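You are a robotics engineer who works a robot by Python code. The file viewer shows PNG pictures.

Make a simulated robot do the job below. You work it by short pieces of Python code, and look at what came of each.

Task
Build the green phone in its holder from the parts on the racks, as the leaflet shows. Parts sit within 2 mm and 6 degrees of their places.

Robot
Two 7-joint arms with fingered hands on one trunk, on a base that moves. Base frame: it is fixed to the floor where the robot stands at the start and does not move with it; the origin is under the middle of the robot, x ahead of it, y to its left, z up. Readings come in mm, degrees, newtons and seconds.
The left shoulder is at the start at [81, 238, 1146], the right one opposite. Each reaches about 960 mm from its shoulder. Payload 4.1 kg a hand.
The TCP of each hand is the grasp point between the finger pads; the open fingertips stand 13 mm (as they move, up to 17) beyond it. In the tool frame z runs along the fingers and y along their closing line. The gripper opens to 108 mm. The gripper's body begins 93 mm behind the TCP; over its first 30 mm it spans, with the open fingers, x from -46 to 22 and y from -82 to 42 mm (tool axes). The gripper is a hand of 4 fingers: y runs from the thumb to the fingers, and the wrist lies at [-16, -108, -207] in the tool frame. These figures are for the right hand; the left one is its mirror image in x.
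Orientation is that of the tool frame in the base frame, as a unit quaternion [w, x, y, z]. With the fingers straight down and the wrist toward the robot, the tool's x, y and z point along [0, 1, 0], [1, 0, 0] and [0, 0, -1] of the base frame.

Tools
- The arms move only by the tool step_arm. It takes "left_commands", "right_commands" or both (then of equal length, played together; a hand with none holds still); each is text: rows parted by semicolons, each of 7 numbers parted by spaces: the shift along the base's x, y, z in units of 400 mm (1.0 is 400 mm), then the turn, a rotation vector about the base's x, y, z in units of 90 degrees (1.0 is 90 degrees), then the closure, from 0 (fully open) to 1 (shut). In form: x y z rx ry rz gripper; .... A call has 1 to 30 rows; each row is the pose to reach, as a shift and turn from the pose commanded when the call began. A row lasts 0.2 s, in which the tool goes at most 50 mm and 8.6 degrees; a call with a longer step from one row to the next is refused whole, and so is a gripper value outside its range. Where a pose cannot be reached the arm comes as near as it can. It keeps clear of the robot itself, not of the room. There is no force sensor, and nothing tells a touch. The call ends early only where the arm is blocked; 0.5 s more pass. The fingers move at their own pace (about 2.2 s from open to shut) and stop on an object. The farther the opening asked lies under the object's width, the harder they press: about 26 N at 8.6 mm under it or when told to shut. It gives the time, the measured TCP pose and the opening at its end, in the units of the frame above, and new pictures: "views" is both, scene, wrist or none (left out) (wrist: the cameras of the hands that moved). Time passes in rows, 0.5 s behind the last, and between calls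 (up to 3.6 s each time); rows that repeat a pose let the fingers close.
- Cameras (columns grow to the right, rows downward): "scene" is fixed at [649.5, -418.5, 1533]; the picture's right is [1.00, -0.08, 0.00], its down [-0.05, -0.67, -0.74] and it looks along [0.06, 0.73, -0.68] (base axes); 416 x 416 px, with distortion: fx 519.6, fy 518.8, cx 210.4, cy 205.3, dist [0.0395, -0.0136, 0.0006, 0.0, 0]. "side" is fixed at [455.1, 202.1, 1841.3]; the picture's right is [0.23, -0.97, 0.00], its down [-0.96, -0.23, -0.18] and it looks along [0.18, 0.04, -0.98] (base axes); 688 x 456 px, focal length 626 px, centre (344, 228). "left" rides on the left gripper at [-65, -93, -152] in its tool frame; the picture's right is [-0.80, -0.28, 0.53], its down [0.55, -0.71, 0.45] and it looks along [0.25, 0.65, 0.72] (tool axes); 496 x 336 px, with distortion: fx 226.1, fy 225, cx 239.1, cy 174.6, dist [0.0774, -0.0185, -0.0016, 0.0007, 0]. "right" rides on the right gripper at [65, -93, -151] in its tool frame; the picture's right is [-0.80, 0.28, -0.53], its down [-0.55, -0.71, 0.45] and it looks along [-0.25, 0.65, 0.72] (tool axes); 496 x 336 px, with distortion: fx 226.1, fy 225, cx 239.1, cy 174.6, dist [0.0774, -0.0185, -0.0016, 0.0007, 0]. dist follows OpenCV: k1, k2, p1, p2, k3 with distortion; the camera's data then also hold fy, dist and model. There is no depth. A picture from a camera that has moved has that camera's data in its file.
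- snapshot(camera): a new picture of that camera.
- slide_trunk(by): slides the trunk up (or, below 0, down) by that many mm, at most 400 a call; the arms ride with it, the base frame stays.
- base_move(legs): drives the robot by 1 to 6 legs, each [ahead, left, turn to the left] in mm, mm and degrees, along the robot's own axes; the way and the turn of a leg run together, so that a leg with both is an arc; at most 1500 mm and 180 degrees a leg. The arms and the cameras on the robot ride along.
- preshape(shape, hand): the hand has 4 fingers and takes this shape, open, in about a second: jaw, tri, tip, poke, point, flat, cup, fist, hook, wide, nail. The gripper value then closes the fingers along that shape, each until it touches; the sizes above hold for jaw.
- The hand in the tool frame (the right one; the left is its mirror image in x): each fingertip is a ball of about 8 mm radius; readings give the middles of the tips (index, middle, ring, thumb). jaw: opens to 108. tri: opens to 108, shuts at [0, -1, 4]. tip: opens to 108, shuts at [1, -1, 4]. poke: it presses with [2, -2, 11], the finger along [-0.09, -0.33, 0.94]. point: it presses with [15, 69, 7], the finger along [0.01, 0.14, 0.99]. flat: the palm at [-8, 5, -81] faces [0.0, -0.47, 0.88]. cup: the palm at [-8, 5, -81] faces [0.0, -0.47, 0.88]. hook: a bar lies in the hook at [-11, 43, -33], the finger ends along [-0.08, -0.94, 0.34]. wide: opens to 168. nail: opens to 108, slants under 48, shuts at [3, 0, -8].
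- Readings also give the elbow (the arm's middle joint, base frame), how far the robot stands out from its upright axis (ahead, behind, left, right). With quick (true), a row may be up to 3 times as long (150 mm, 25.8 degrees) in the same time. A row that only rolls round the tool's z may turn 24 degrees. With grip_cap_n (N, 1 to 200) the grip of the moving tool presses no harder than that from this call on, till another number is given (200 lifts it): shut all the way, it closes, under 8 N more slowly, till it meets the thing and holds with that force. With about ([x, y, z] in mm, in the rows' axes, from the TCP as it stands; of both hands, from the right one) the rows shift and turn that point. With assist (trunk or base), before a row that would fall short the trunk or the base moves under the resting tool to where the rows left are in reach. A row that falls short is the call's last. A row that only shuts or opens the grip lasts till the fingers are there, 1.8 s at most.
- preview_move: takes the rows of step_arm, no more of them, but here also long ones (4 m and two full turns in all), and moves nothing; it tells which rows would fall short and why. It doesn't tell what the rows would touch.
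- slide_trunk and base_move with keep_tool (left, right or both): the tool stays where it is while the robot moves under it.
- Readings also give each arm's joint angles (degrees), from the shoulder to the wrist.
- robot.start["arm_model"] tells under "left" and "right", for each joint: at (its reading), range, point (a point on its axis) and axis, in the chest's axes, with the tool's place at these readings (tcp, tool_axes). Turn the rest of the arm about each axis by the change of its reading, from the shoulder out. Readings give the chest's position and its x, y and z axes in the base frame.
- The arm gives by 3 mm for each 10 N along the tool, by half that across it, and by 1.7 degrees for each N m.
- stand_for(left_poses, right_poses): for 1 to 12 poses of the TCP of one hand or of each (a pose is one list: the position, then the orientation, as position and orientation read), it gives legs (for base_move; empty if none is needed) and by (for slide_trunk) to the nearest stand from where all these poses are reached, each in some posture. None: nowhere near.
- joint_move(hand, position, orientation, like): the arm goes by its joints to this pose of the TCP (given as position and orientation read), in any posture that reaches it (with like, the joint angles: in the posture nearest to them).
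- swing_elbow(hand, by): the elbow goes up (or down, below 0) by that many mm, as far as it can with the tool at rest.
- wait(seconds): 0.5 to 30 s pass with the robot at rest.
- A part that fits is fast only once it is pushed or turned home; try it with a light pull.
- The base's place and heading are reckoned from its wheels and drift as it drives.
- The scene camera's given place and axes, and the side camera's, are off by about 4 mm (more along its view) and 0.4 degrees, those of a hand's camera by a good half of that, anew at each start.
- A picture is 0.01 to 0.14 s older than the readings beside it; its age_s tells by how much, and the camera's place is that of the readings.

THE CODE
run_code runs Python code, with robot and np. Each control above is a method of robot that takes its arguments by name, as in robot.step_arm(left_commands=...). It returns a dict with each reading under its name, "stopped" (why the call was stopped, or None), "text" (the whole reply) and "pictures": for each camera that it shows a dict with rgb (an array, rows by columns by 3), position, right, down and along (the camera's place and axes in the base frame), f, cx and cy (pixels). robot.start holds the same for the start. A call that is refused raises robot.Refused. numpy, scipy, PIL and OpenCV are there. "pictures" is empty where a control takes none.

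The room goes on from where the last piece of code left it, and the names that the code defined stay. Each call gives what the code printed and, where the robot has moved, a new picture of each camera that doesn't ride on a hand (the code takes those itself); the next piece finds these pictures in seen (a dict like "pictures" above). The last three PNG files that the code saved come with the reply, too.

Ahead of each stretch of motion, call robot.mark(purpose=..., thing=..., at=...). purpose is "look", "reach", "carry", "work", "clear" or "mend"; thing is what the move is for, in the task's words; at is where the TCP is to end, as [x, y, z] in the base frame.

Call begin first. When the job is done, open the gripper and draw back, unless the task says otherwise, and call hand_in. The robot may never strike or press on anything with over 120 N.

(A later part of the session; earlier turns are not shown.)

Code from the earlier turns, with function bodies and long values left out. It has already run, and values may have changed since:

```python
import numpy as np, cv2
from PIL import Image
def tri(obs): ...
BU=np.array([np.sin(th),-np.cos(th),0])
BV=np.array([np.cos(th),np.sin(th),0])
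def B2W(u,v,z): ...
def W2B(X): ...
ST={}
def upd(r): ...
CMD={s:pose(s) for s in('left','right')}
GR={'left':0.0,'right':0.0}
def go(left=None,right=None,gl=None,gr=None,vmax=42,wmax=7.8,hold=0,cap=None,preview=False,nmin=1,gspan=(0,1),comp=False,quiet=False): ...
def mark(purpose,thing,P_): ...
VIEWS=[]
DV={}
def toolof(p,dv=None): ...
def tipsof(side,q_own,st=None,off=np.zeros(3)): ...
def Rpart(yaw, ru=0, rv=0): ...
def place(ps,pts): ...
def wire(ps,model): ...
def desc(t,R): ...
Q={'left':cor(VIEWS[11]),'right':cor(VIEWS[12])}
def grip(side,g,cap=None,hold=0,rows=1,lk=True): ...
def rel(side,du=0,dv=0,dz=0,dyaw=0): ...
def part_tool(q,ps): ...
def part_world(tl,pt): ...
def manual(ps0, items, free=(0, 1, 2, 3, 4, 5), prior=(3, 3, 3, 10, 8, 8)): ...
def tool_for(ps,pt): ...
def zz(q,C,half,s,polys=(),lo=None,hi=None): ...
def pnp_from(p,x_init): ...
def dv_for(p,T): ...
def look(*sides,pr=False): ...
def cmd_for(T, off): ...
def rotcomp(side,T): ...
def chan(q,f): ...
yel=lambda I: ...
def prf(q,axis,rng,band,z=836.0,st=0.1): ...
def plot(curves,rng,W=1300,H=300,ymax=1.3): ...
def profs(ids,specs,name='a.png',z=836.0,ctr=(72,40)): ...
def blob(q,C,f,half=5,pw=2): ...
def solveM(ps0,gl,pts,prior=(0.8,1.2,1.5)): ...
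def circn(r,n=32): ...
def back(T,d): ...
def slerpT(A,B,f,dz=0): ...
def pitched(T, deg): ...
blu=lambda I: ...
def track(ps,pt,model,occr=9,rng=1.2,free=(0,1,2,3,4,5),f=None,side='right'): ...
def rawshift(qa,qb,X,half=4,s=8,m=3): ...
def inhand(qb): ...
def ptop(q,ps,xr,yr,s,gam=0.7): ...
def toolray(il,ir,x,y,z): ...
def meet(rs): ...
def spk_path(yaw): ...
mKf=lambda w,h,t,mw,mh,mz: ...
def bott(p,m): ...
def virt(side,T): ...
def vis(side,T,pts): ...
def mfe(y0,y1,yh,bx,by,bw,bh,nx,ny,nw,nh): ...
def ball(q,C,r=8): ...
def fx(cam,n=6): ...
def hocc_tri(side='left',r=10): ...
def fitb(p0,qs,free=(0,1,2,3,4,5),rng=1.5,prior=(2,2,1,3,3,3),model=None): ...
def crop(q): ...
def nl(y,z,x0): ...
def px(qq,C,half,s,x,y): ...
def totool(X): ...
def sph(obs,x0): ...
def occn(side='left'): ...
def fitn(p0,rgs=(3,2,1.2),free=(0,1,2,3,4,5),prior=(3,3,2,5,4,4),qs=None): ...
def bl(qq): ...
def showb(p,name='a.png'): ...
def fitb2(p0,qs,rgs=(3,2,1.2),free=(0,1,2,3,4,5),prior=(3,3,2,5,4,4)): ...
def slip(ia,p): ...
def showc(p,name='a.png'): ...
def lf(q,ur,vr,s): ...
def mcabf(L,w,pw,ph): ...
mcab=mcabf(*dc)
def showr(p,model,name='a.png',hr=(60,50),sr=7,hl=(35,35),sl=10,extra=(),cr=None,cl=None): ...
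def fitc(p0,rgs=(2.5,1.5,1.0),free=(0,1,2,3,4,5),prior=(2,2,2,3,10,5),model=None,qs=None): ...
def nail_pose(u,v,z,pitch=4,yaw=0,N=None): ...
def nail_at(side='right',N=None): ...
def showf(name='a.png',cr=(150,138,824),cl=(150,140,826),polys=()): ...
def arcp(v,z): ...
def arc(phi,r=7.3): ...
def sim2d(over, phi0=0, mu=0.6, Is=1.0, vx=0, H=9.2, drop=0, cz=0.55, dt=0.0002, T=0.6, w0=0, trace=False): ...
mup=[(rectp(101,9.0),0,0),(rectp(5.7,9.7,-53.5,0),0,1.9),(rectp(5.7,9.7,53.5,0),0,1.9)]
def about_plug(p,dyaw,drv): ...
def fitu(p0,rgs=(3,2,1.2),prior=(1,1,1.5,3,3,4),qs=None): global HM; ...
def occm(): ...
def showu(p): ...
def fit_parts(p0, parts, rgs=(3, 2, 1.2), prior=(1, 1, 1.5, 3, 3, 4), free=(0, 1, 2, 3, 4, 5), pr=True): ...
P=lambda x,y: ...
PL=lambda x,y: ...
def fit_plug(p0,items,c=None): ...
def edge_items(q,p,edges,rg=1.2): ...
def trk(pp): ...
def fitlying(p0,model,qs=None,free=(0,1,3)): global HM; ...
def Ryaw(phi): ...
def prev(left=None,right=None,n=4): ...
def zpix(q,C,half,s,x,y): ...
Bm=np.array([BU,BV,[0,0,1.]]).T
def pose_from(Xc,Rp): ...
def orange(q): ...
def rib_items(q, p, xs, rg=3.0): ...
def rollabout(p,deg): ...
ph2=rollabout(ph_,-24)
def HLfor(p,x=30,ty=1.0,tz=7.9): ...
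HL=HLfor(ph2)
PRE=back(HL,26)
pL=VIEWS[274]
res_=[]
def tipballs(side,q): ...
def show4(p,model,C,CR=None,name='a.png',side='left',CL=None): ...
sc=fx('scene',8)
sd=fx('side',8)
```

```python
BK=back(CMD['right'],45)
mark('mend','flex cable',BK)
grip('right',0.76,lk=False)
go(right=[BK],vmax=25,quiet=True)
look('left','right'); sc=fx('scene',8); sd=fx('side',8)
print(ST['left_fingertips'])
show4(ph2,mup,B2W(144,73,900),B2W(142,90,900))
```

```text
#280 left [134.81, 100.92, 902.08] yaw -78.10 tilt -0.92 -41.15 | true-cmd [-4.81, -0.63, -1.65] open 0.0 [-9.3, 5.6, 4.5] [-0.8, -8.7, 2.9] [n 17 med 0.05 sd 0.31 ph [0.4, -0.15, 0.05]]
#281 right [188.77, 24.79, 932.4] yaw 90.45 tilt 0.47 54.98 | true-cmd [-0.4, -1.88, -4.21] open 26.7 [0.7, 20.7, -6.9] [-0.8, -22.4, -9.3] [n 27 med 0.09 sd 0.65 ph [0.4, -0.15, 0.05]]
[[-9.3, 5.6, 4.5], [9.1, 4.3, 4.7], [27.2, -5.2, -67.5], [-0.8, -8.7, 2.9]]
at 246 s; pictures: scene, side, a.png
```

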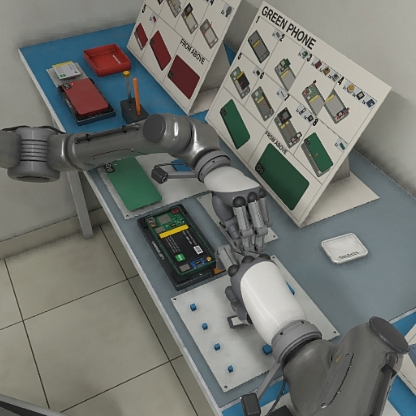

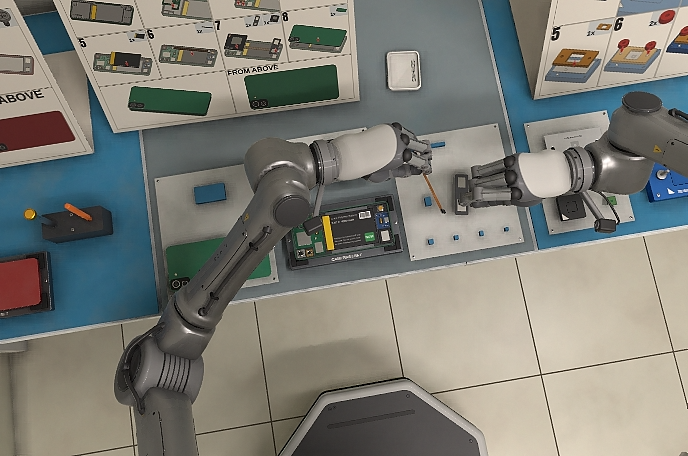

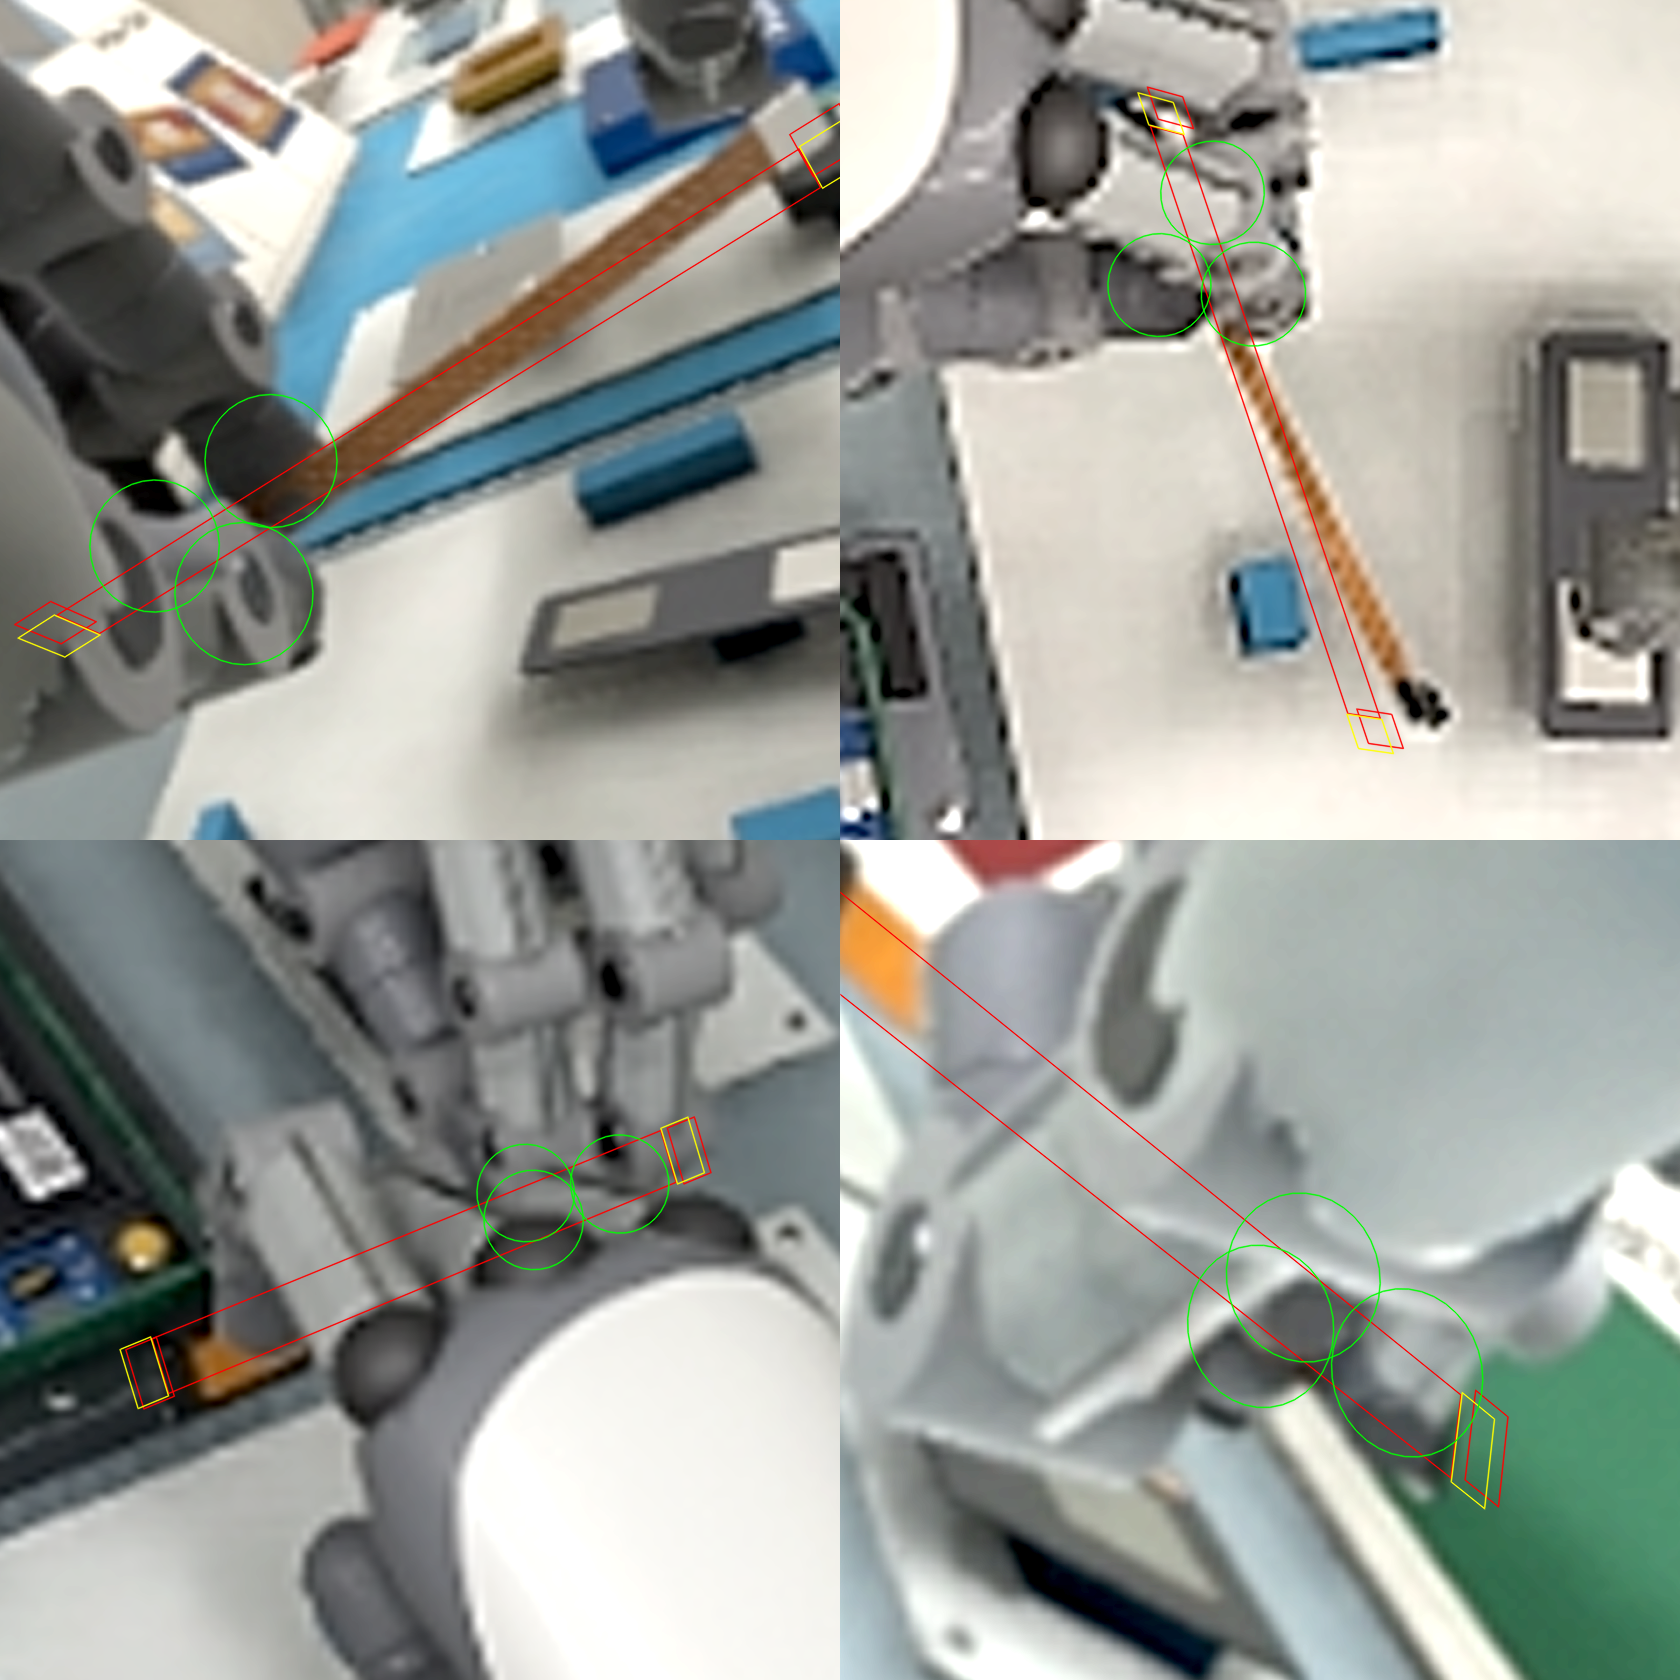

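```python
Cn=B2W(155,22,912)
Image.fromarray(np.vstack([np.hstack([zz(Q['left'],Cn,(21,21),20),zz(sd,Cn,(21,21),20)]),np.hstack([zz(sc,Cn,(21,21),20),zz(Q['right'],Cn,(21,21),20)])])).save('a.png')
```

```text
at 246 s; pictures: a.png
```

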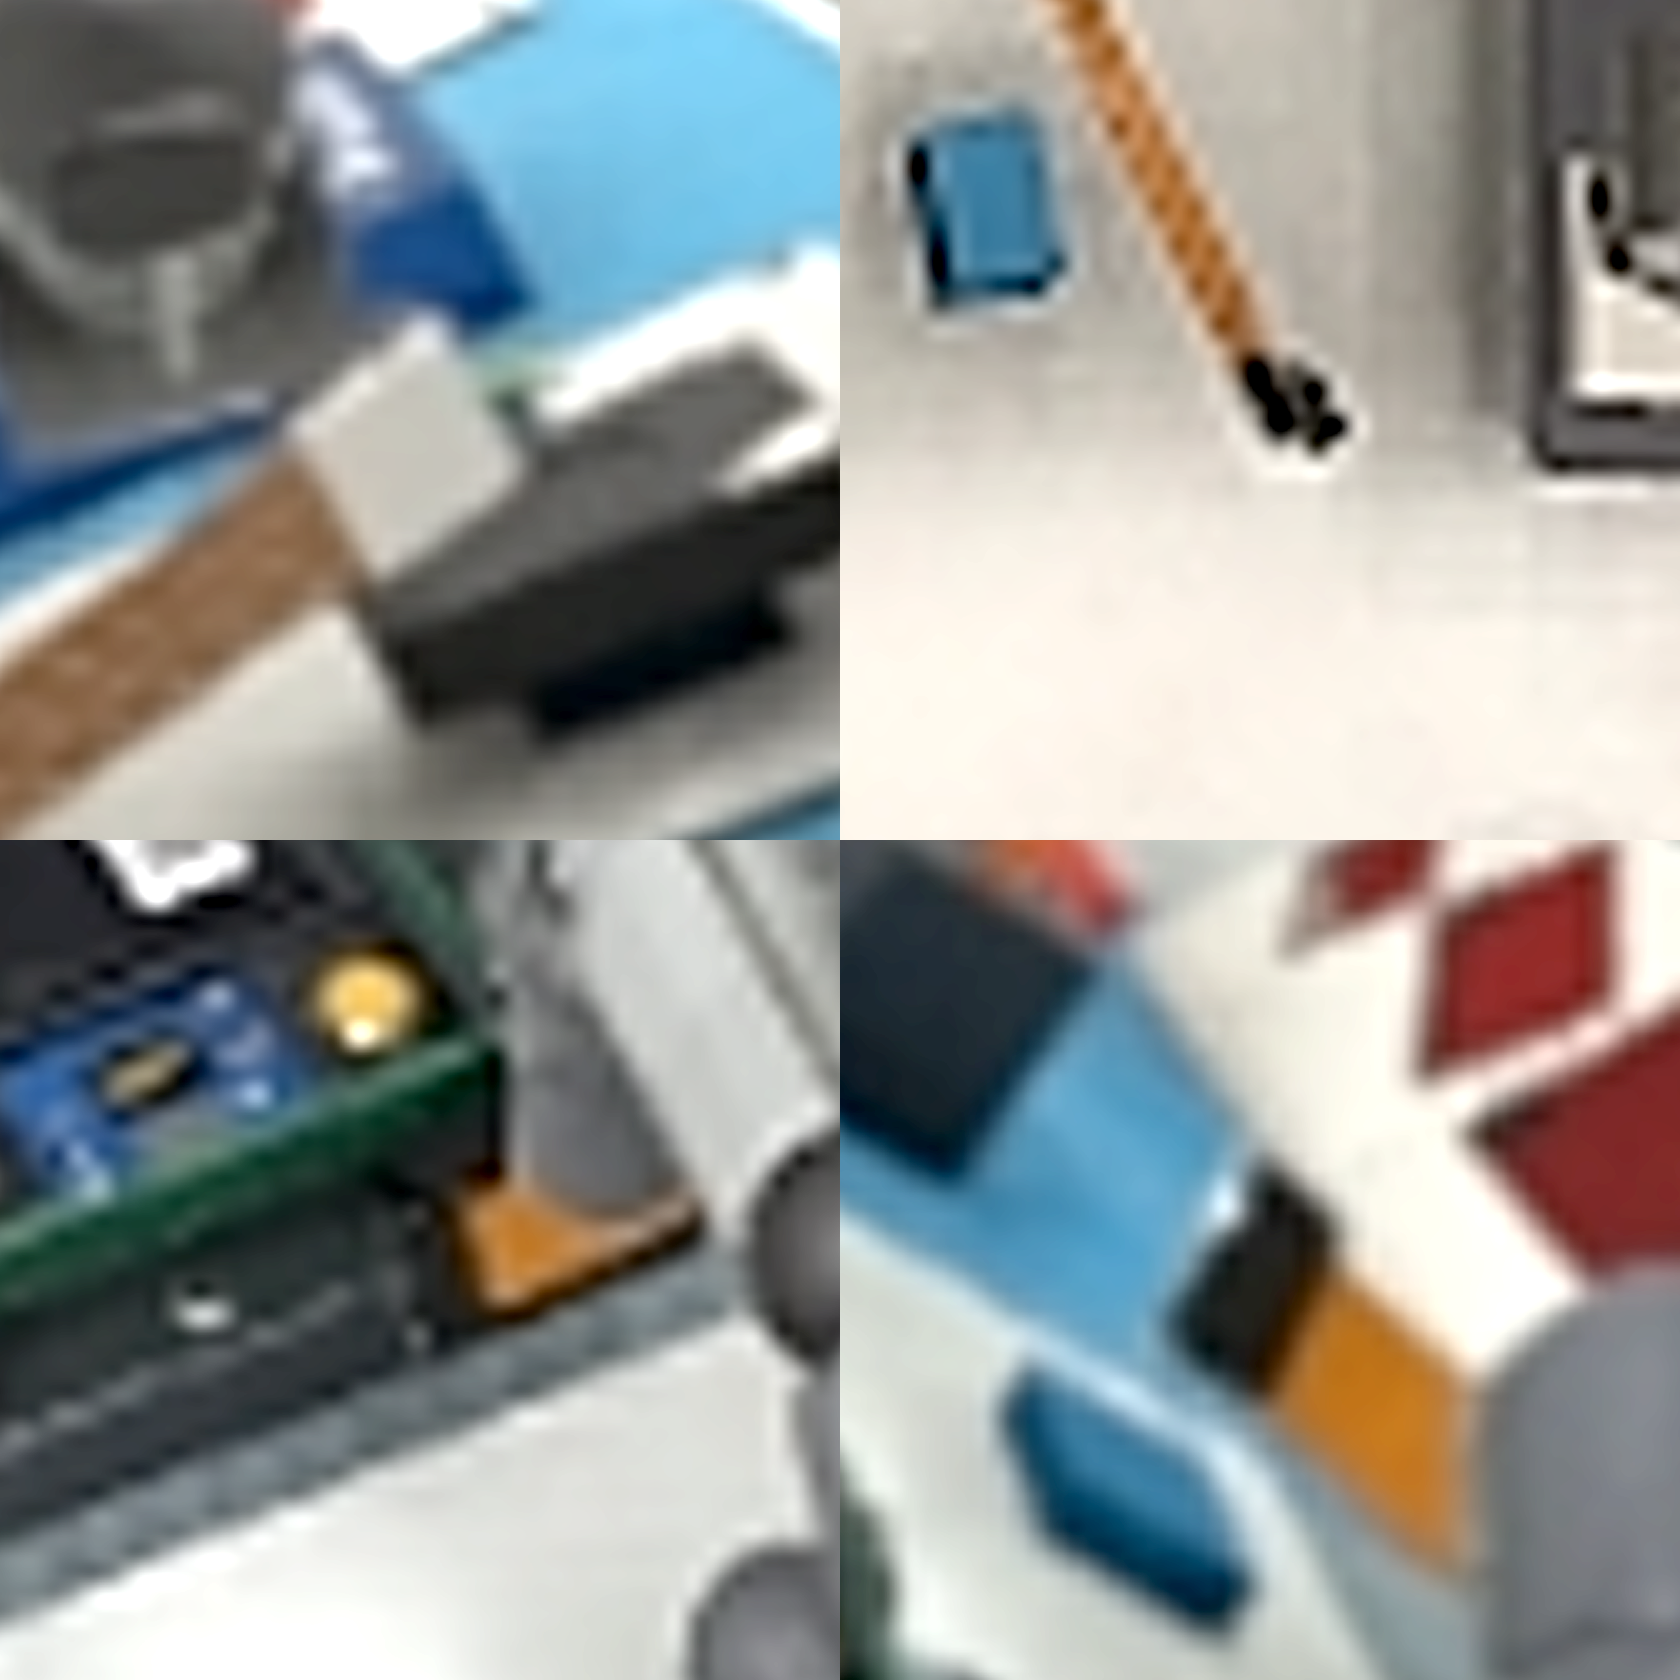

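```python
print(mcab)
zp=lambda q,x,y: zpix(q,Cn,21,20,x,y)
base_items=[(Q['left'],(-49.7,4.85,-0.5),zp(Q['left'],293,440)),(Q['left'],(-56.35,4.85,-0.5),zp(Q['left'],433,318)),(Q['left'],(-56.35,-4.85,-0.5),zp(Q['left'],520,462)),(Q['left'],(-49.7,-4.85,-0.5),zp(Q['left'],378,585)),
 (sd,(-53.5,0,0.9),zp(sd,453,405)),(Q['right'],(-53.5,0,1.2),zp(Q['right'],412,443)),(sc,(-50.65,0,1.0),zp(sc,470,415))]
p=ph2.copy(); p[:3]+=[2.5,0,1.5]; p[3]+=6
Xl=place(ph2,[(30,0,0)])[0]-Rpart(*ph2[3:6])[:,2]*1.5
Xp,r=tri([(Q['left'],zp(Q['left'],406,451)),(sd,zp(sd,453,405)),(Q['right'],zp(Q['right'],412,443))]); print(W2B(Xp).round(1),r)
ex_=(Xl-Xp)/np.linalg.norm(Xl-Xp); ez_=Rpart(*ph2[3:6])[:,2]; ez_=ez_-ex_*(ez_@ex_); ez_/=np.linalg.norm(ez_)
p=pose_from(Xp+ex_*53.3,np.array([ex_,np.cross(ez_,ex_),ez_]).T); print(p.round(1))
for it in range(3):
    items=list(base_items)
    for q,xs in [(sd,range(-40,16,10))]:
        items+=[(q,[(x-1,0,0),(x+1,0,0)],c) for x,c,a,b in rib_items(q,p,xs)]
    items+=edge_items(Q['left'],p,[((x,y,0),(x+12,y,0)) for x in(-45,-25,-5) for y in(-4.5,4.5)],1.5)
    p=manual(p,items,prior=(5,5,5,10,10,10))
pL_=p.copy(); ptL=part_tool(Q['left'],pL_); print(ptL[0].round(2)); print(ptL[1].round(3)); print('pinch pt in tool',(ptL[0]+ptL[1]@[30,0,0]).round(2))
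show4(pL_,mup,B2W(144,63,900),B2W(152,40,905))
```

```text
[([(np.float64(-49.3530903364951), np.float64(-4.411376079435812)), (np.float64(49.3530903364951), np.float64(-4.411376079435812)), (np.float64(49.3530903364951), np.float64(4.411376079435812)), (np.float64(-49.3530903364951), np.float64(4.411376079435812))], 0, 0), ([(np.float64(-56.1423681525049), np.float64(-5.253459742268547)), (np.float64(-49.3530903364951), np.float64(-5.253459742268547)), (np.float64(-49.3530903364951), np.float64(5.253459742268547)), (np.float64(-56.1423681525049), np.float64(5.253459742268547))], 0.2, 0.2), ([(np.float64(49.3530903364951), np.float64(-5.253459742268547)), (np.float64(56.1423681525049), np.float64(-5.253459742268547)), (np.float64(56.1423681525049), np.float64(5.253459742268547)), (np.float64(49.3530903364951), np.float64(5.253459742268547))], 0.2, 0.2)]
[157.4  22.5 910.9] [array([ 0.2, -0.8]), array([-0.2,  0.3]), array([0.6, 0.8])]
[146.4  73.7 901.4  97.3 -17.9  47.5]
manual [145.69, 73.81, 900.39, 95.29, -18.88, 55.58] res [0.3, -0.3, 1.2, 0.9, 0.5, 0.9, 0.5, -1.1, -1.2, 0.4, 3.2, 0.6, -0.1, 1.3, -0.6, 0.2, -0.1, -0.1, -0.0, 0.2, 0.1, 1.0, 0.2, -0.5]
manual [145.66, 73.84, 900.52, 95.41, -18.75, 55.32] res [0.5, -0.2, 1.3, 1.1, 0.5, 1.0, 0.5, -1.0, -1.3, 0.4, 3.1, 0.6, -0.1, 1.3, -0.6, 0.3, -0.0, -0.2, 0.0, 0.2, 0.5, 1.0, 0.3, 0.4, -0.9, -0.2]
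manual [145.66, 73.85, 900.54, 95.43, -18.72, 55.25] res [0.5, -0.2, 1.4, 1.1, 0.5, 1.0, 0.5, -1.0, -1.3, 0.4, 3.1, 0.7, -0.1, 1.3, -0.6, 0.3, -0.1, -0.2, 0.1, 0.2, 0.6, 1.0, 0.3, 0.4, -0.9, -0.1]
[-27.6   2.9   9.2]
[[ 1.  -0.   0.1]
 [-0.1  0.1  1. ]
 [-0.  -1.   0.1]]
pinch pt in tool [ 2.2 -0.8  8.7]
at 246 s; pictures: a.png
```

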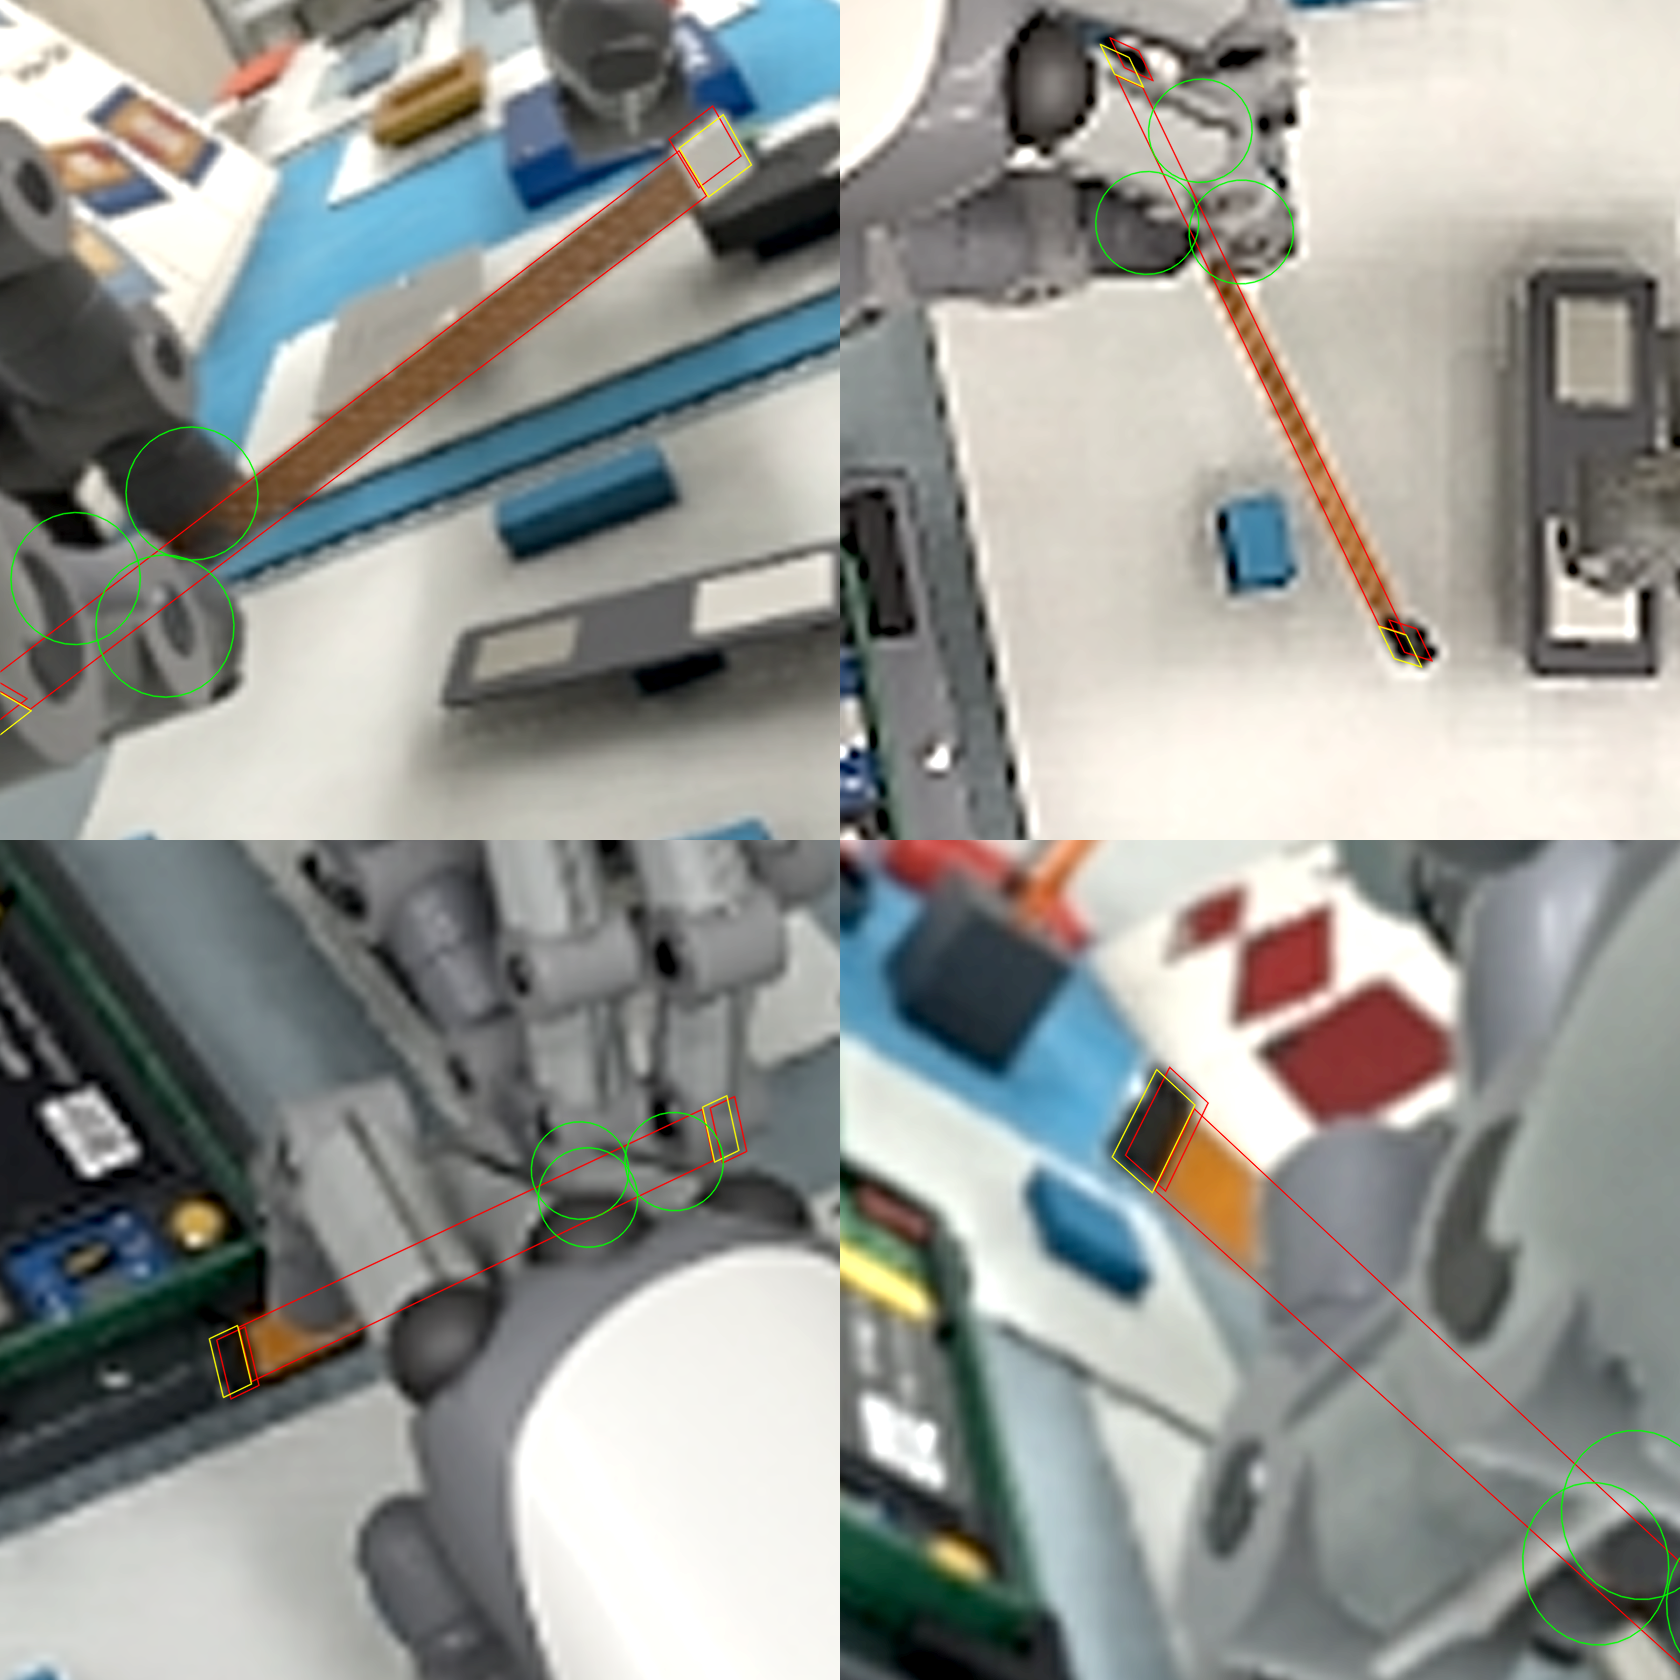

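```python
def lay_pose(u,v,lean,slope,zc):
    l,s=np.radians([lean,slope]); x=np.array([0,np.cos(s),np.sin(s)]); z=np.array([np.cos(l),0,-np.sin(l)]); z=z-x*(z@x); z/=np.linalg.norm(z)
    Rp=Bm@np.array([x,np.cross(z,x),z]).T; return pose_from(B2W(u,v,zc),Rp)
def lowest(p):
    pts=np.array([(x,y,z) for x in(-56.3,56.3) for y,z in((-4.85,1.9),(-5.25,-0.3),(5.25,-0.3))]); return [round(W2B(a)[2],1) for a in place(p,pts)]
def tips_low(T):
    f=np.array(ST['left_fingertips'])+[0,1.5,3.7]; return [(W2B(T[0]+T[1]@a)-[0,0,9]).round(1).tolist() for a in f[[0,1,3]]]
pD=lay_pose(122,76,15,3.3,830.6); DOWN=tool_for(pD,ptL); print(desc(*DOWN),lowest(pD),tips_low(DOWN))
D3=(DOWN[0]+[0,0,3.5],DOWN[1])
offL=(-3.5,-2,-0.5)
W=[slerpT(Q['left']['tool'],D3,0.6,dz=8),D3]
Wc=[rotcomp('left',cmd_for(w,offL)) for w in W]
go(left=Wc,preview=True,vmax=20,wmax=7)
mark('mend','flex cable',DOWN)
go(left=Wc,vmax=20,wmax=7,quiet=True)
look('left','right'); sc=fx('scene',8); sd=fx('side',8)
pn=part_world(Q['left']['tool'],ptL) ; pn=pose_from(Q['left']['tool'][0]+Q['left']['tool'][1]@ptL[0],Q['left']['tool'][1]@ptL[1]); print(pn.round(1),lowest(pn),tips_low(Q['left']['tool']))
show4(pn,mup,B2W(122,70,833),B2W(122,60,833))
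```

```text
[123.74, 103.31, 840.81] yaw -96.67 tilt 2.30 7.81 [np.float64(822.2), np.float64(822.4), np.float64(832.5), np.float64(828.7), np.float64(828.9), np.float64(839.0)] [[128.5, 93.6, 822.5], [129.4, 112.0, 822.9], [115.7, 103.6, 826.3]]
10 rows every row is in reach
left fingertips at the last pose, as now bent (base frame): [[737.0, 158.0, 839.0], [753.0, 165.0, 839.0], [769.0, 170.0, 913.0], [740.0, 173.0, 842.0]]
#282 left [124.25, 105.35, 845.21] yaw -96.43 tilt 1.79 7.52 | true-cmd [-2.99, 0.04, 0.41] open 0.0 [-8.5, 6.7, 2.4] [-0.8, -8.7, 2.9] [n 32 med 0.07 sd 0.26 ph [0.4, -0.6, -0.19]]
#283 right [188.46, 24.79, 932.39] yaw 90.49 tilt 0.43 54.98 | true-cmd [-0.7, -1.88, -4.22] open 26.7 [0.7, 20.7, -6.9] [-0.8, -22.4, -9.3] [n 29 med 0.07 sd 0.65 ph [0.4, -0.15, 0.05]]
[122.7  77.9 835.2  94.   -1.9 104.6] [np.float64(827.3), np.float64(827.5), np.float64(837.6), np.float64(832.8), np.float64(833.0), np.float64(843.1)] [[130.6, 96.2, 828.9], [129.9, 114.0, 827.3], [116.2, 105.6, 830.6]]
at 249 s; pictures: scene, side, a.png
```

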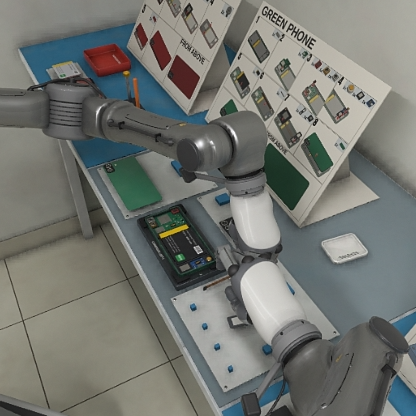

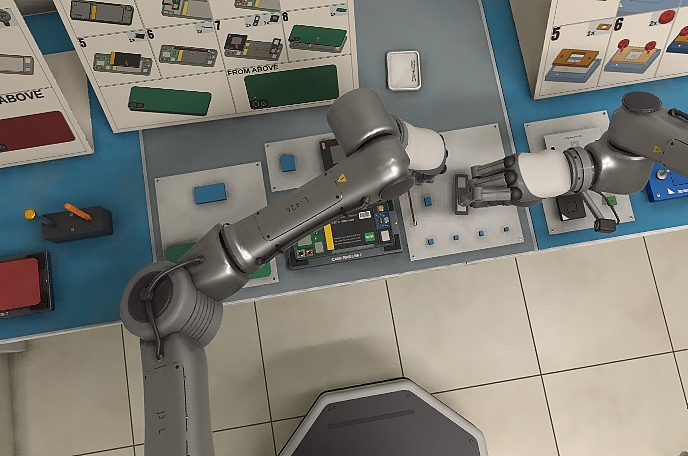

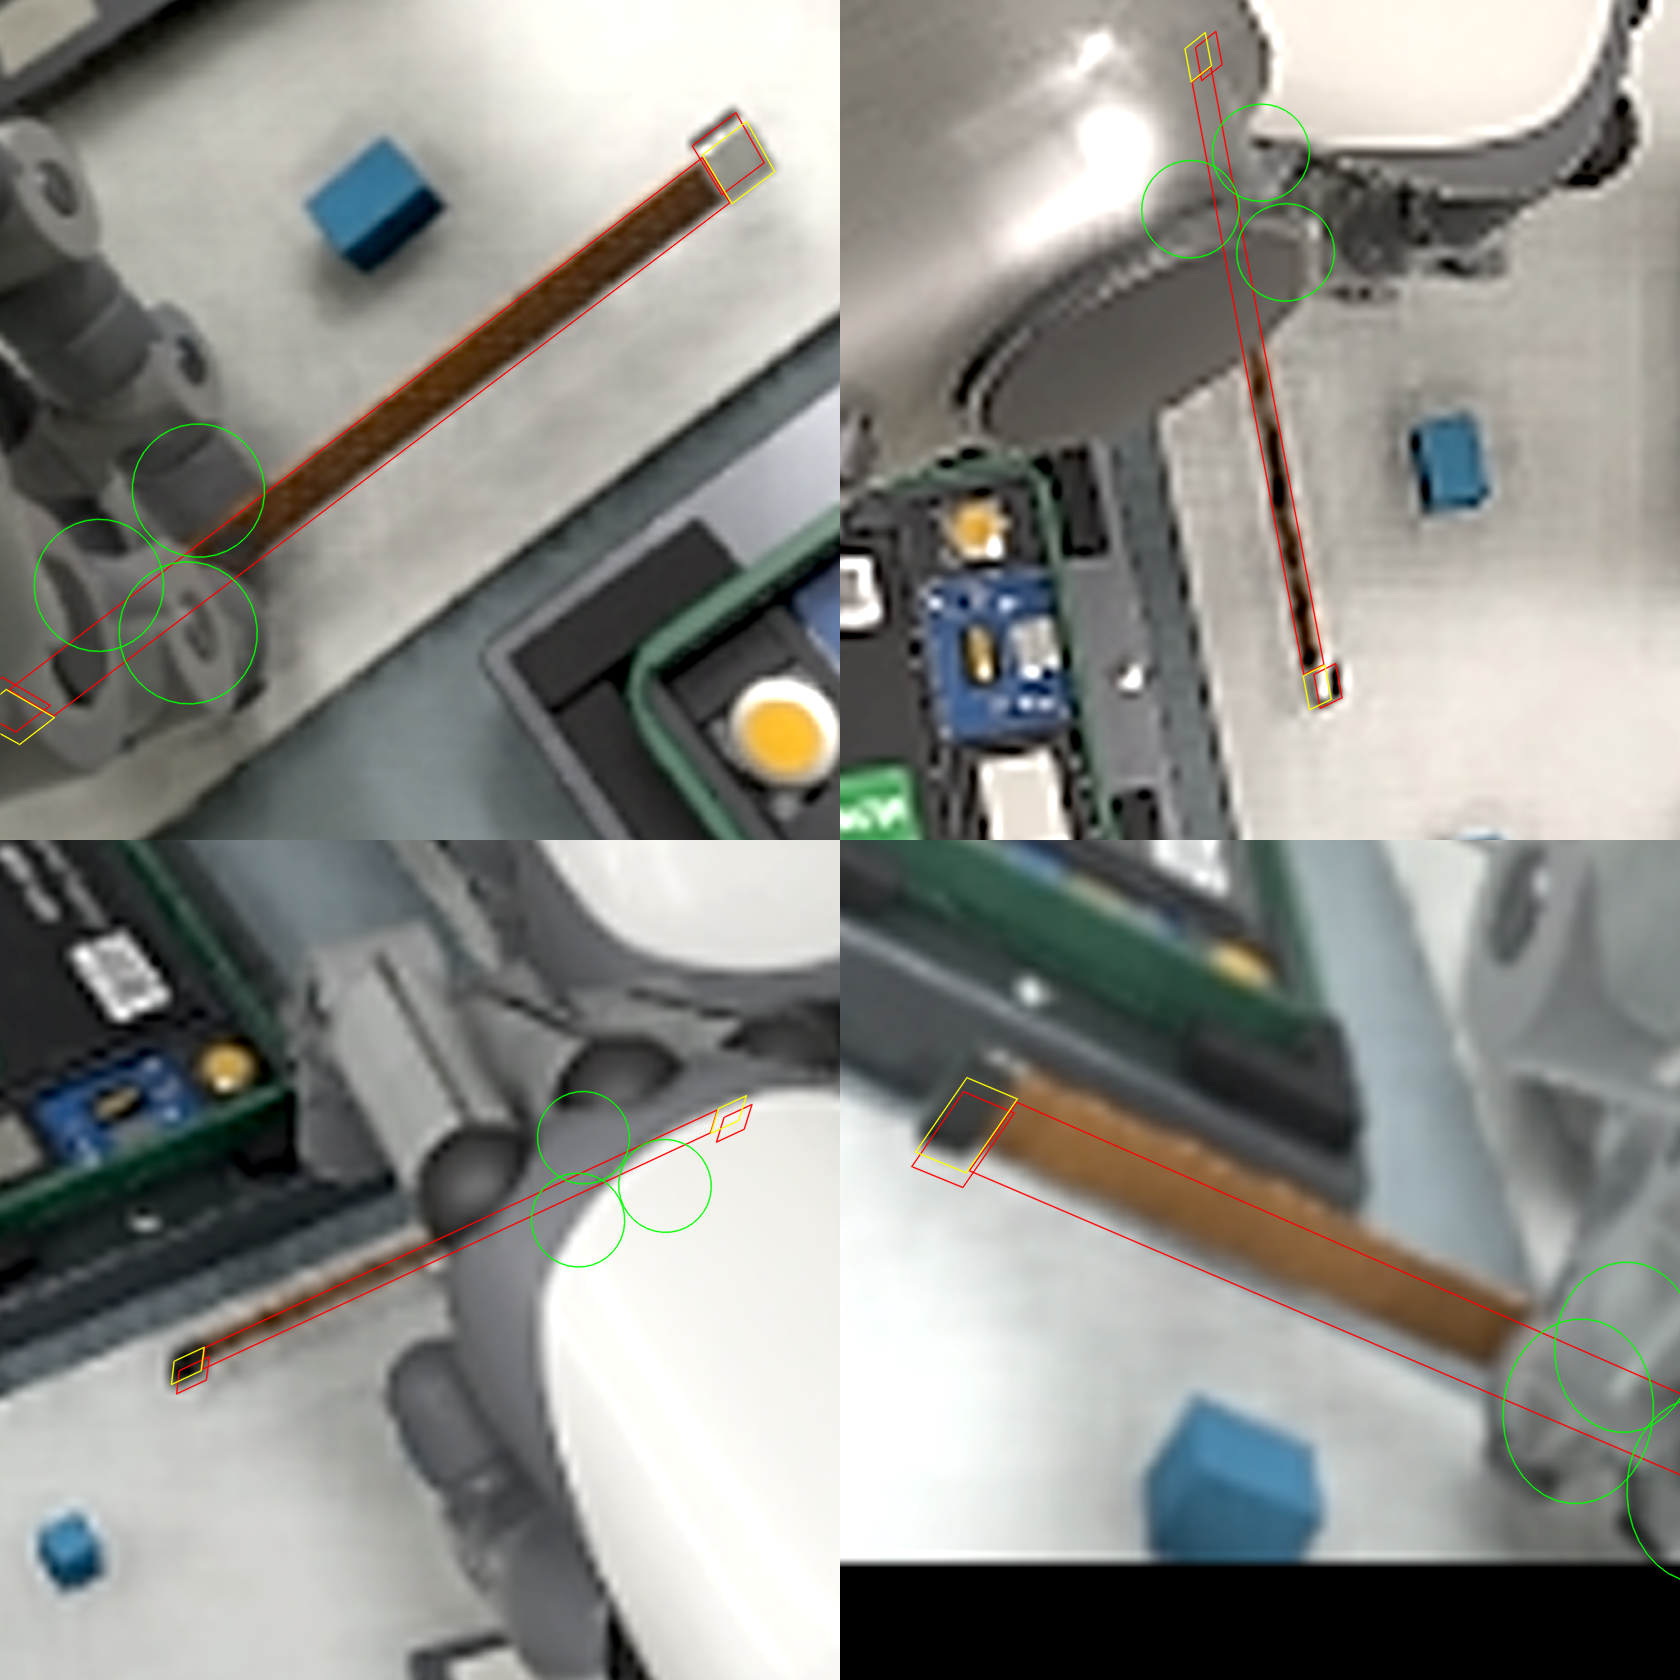

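```python
go(left=[rel('left',0,-0.5,-4.2)],vmax=5,nmin=2,quiet=True)
look('left')
pn=pose_from(Q['left']['tool'][0]+Q['left']['tool'][1]@ptL[0],Q['left']['tool'][1]@ptL[1]); print(pn.round(1),lowest(pn),tips_low(Q['left']['tool']))
if min(a[2] for a in tips_low(Q['left']['tool']))<824.2:
    grip('left',0.955); sc=fx('scene',8); sd=fx('side',8)
show4(pn,mup,B2W(122,70,828),B2W(122,60,833))
```

```text
#284 left [125.52, 104.34, 841.42] yaw -96.36 tilt 1.83 7.39 | true-cmd [-1.72, -0.47, 0.81] open 0.0 [-8.5, 6.7, 2.4] [-0.8, -8.7, 2.9] [n 29 med 0.07 sd 0.25 ph [0.4, -0.26, -0.01]]
[124.   76.9 831.4  94.1  -2.1 104.5] [np.float64(823.4), np.float64(823.6), np.float64(833.7), np.float64(829.1), np.float64(829.2), np.float64(839.4)] [[131.9, 95.2, 825.1], [131.2, 113.0, 823.5], [117.5, 104.5, 826.8]]
#285 left [125.44, 104.25, 841.28] yaw -96.30 tilt 1.88 7.34 | true-cmd [-1.8, -0.56, 0.67] open 3.0 [-9.7, 9.3, 4.0] [-1.6, -11.0, 2.4] [n 29 med 0.11 sd 0.28 ph [0.4, 0.09, 0.18]]
#286 right [187.45, 24.81, 933.35] yaw 90.52 tilt 0.43 54.85 | true-cmd [-1.71, -1.86, -3.26] open 26.7 [0.7, 20.7, -6.9] [-0.8, -22.4, -9.3] [n 26 med 0.10 sd 0.69 ph [0.4, -0.15, 0.05]]
at 251 s; pictures: scene, side, a.png
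```

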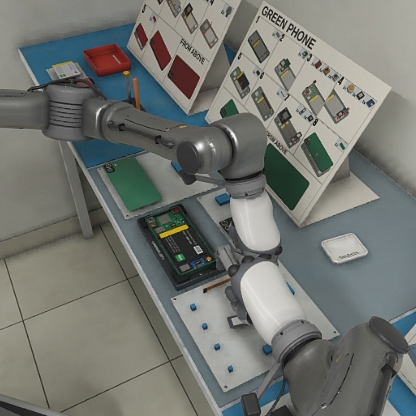

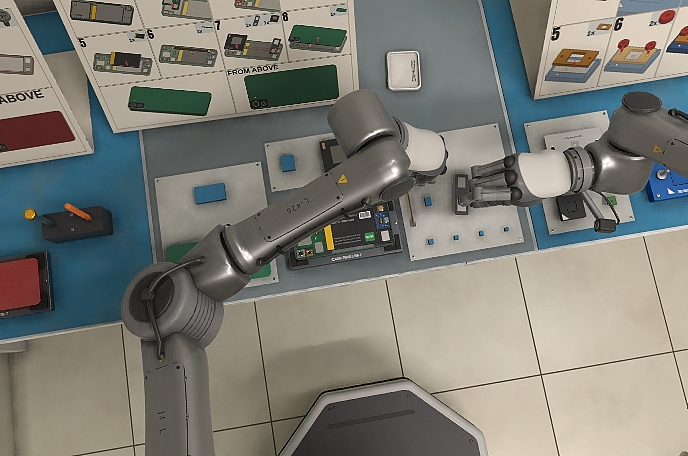

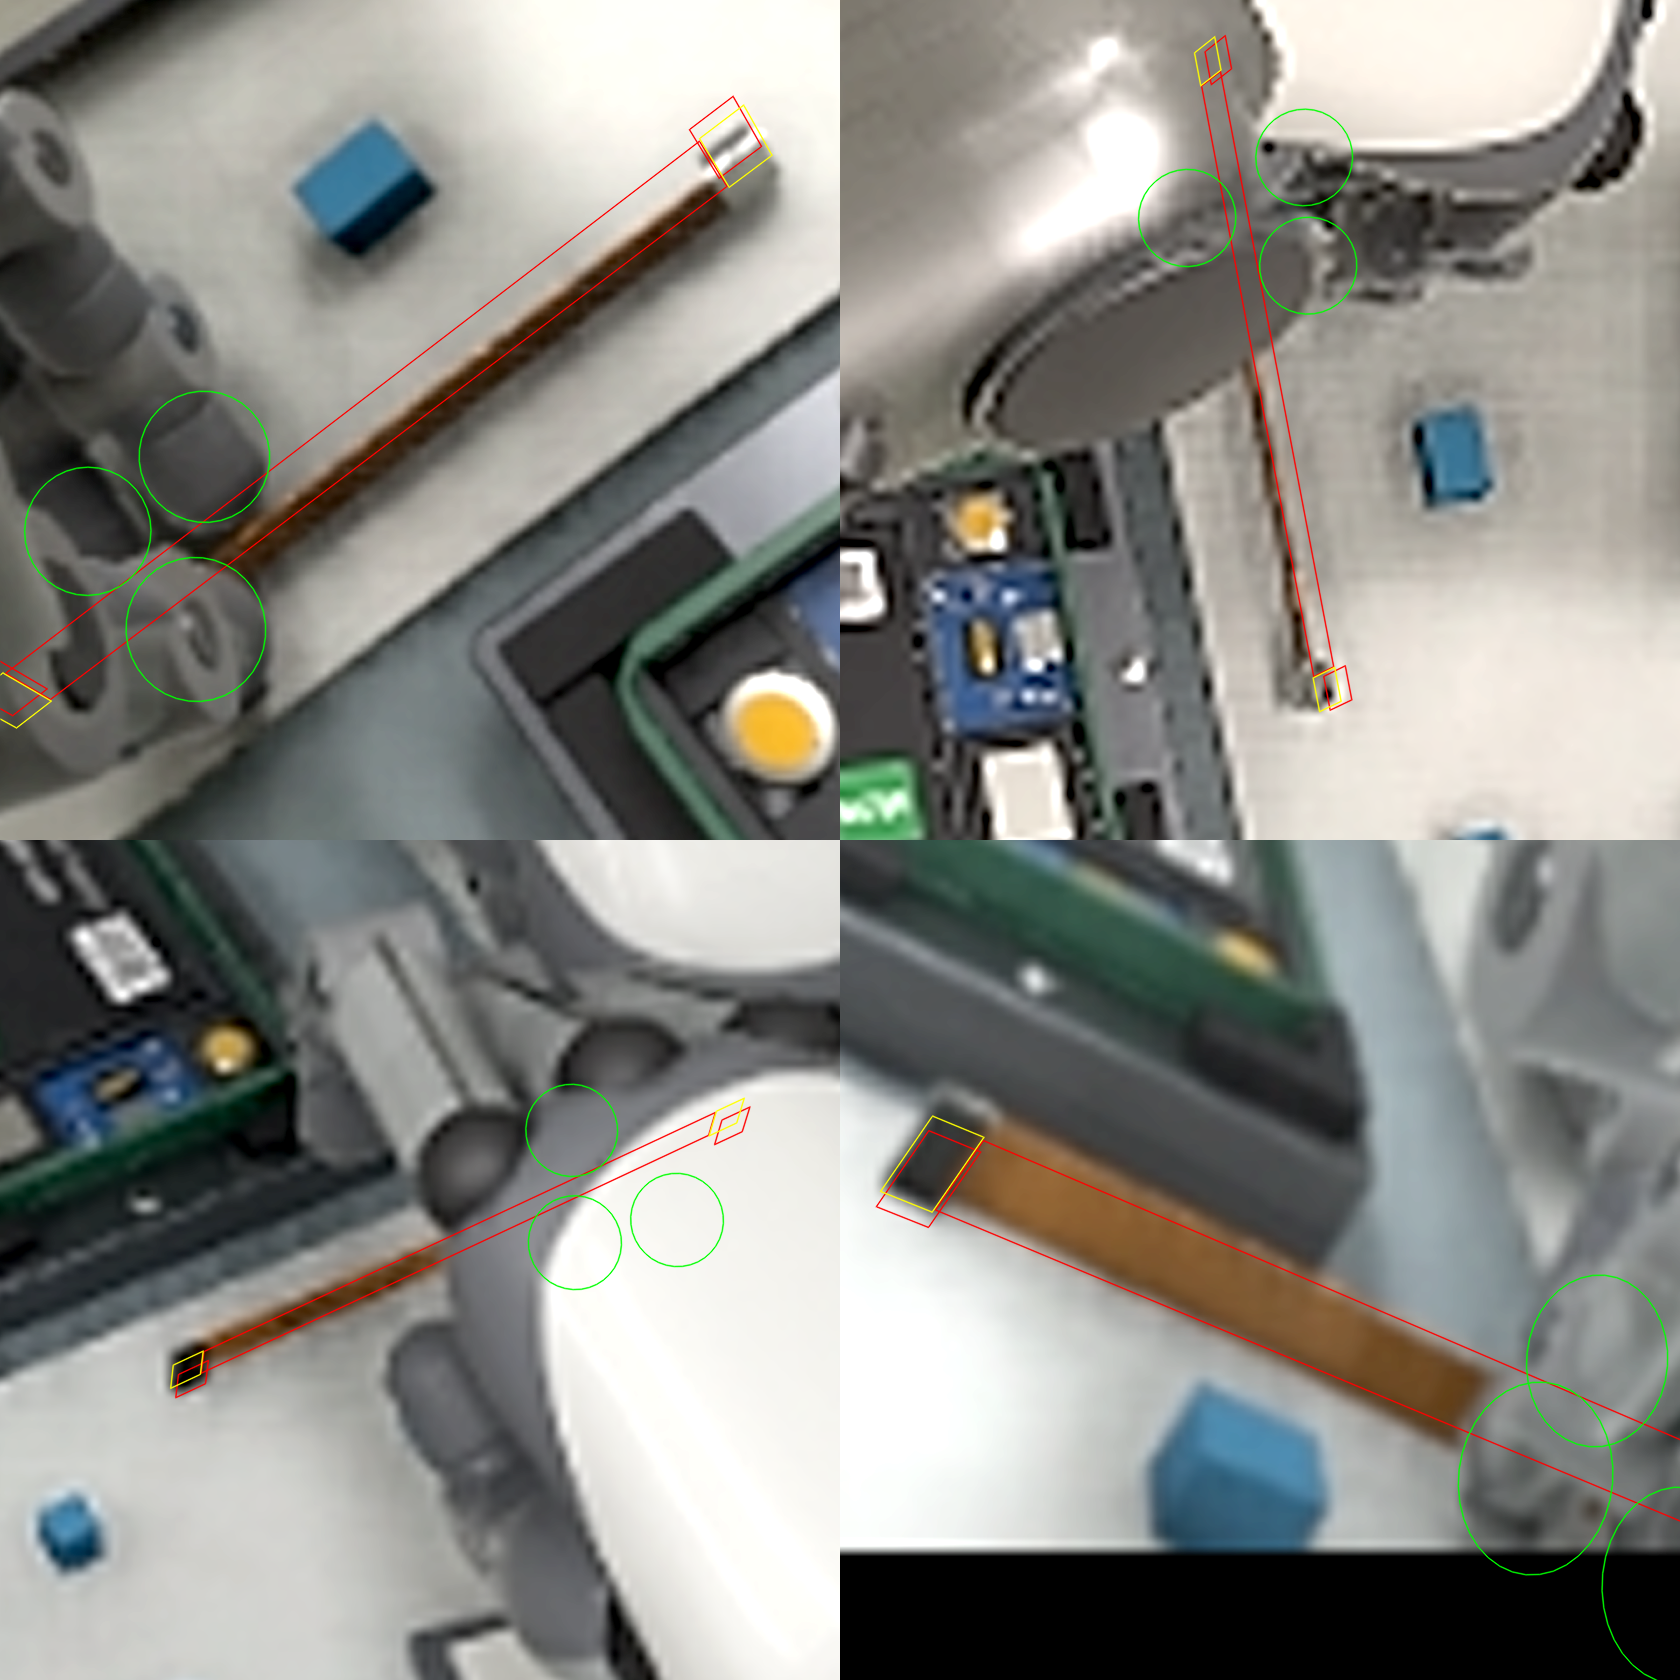

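```python
def rows_rel(side,R_):
    out=[]
    for du,dv,dz,g in R_:
        d=(du*BU+dv*BV+[0,0,dz])/400; out.append('%.6f %.6f %.6f 0 0 0 %.4f'%(*d,g))
    r=upd(robot.step_arm(**{side+'_commands':'; '.join(out)}))
    CMD[side]=rel(side,*R_[-1][:3]); GR[side]=R_[-1][3]; return r
mark('mend','flex cable',rel('left',18,0,12))
rows_rel('left',[(2.5,0,-0.4,.955),(5.5,0,-0.4,.955),(8.5,0,-0.2,.955),(12,0,0.8,.90),(15,0,2.5,.85),(17,0,6,.82),(18,0,12,.82)])
look('left','right'); sc=fx('scene',8); sd=fx('side',8)
pk=np.array([127,76,824,90,0,0.])
show4(pk,mcab,B2W(124,70,824),B2W(124,60,833))
```

```text
#287 left [143.2, 104.73, 852.06] yaw -96.32 tilt 1.85 7.33 | true-cmd [-2.04, -0.08, -0.55] open 18.6 [-8.7, 17.4, 4.2] [1.1, -18.6, 3.2] [n 29 med 0.10 sd 0.29 ph [0.4, 0.15, 0.21]]
#288 right [188.46, 24.53, 932.59] yaw 90.61 tilt 0.45 54.91 | true-cmd [-0.7, -2.14, -4.02] open 26.7 [0.7, 20.7, -6.9] [-0.8, -22.4, -9.3] [n 29 med 0.10 sd 0.66 ph [0.4, -0.15, 0.05]]
at 253 s; pictures: scene, side, a.png
```

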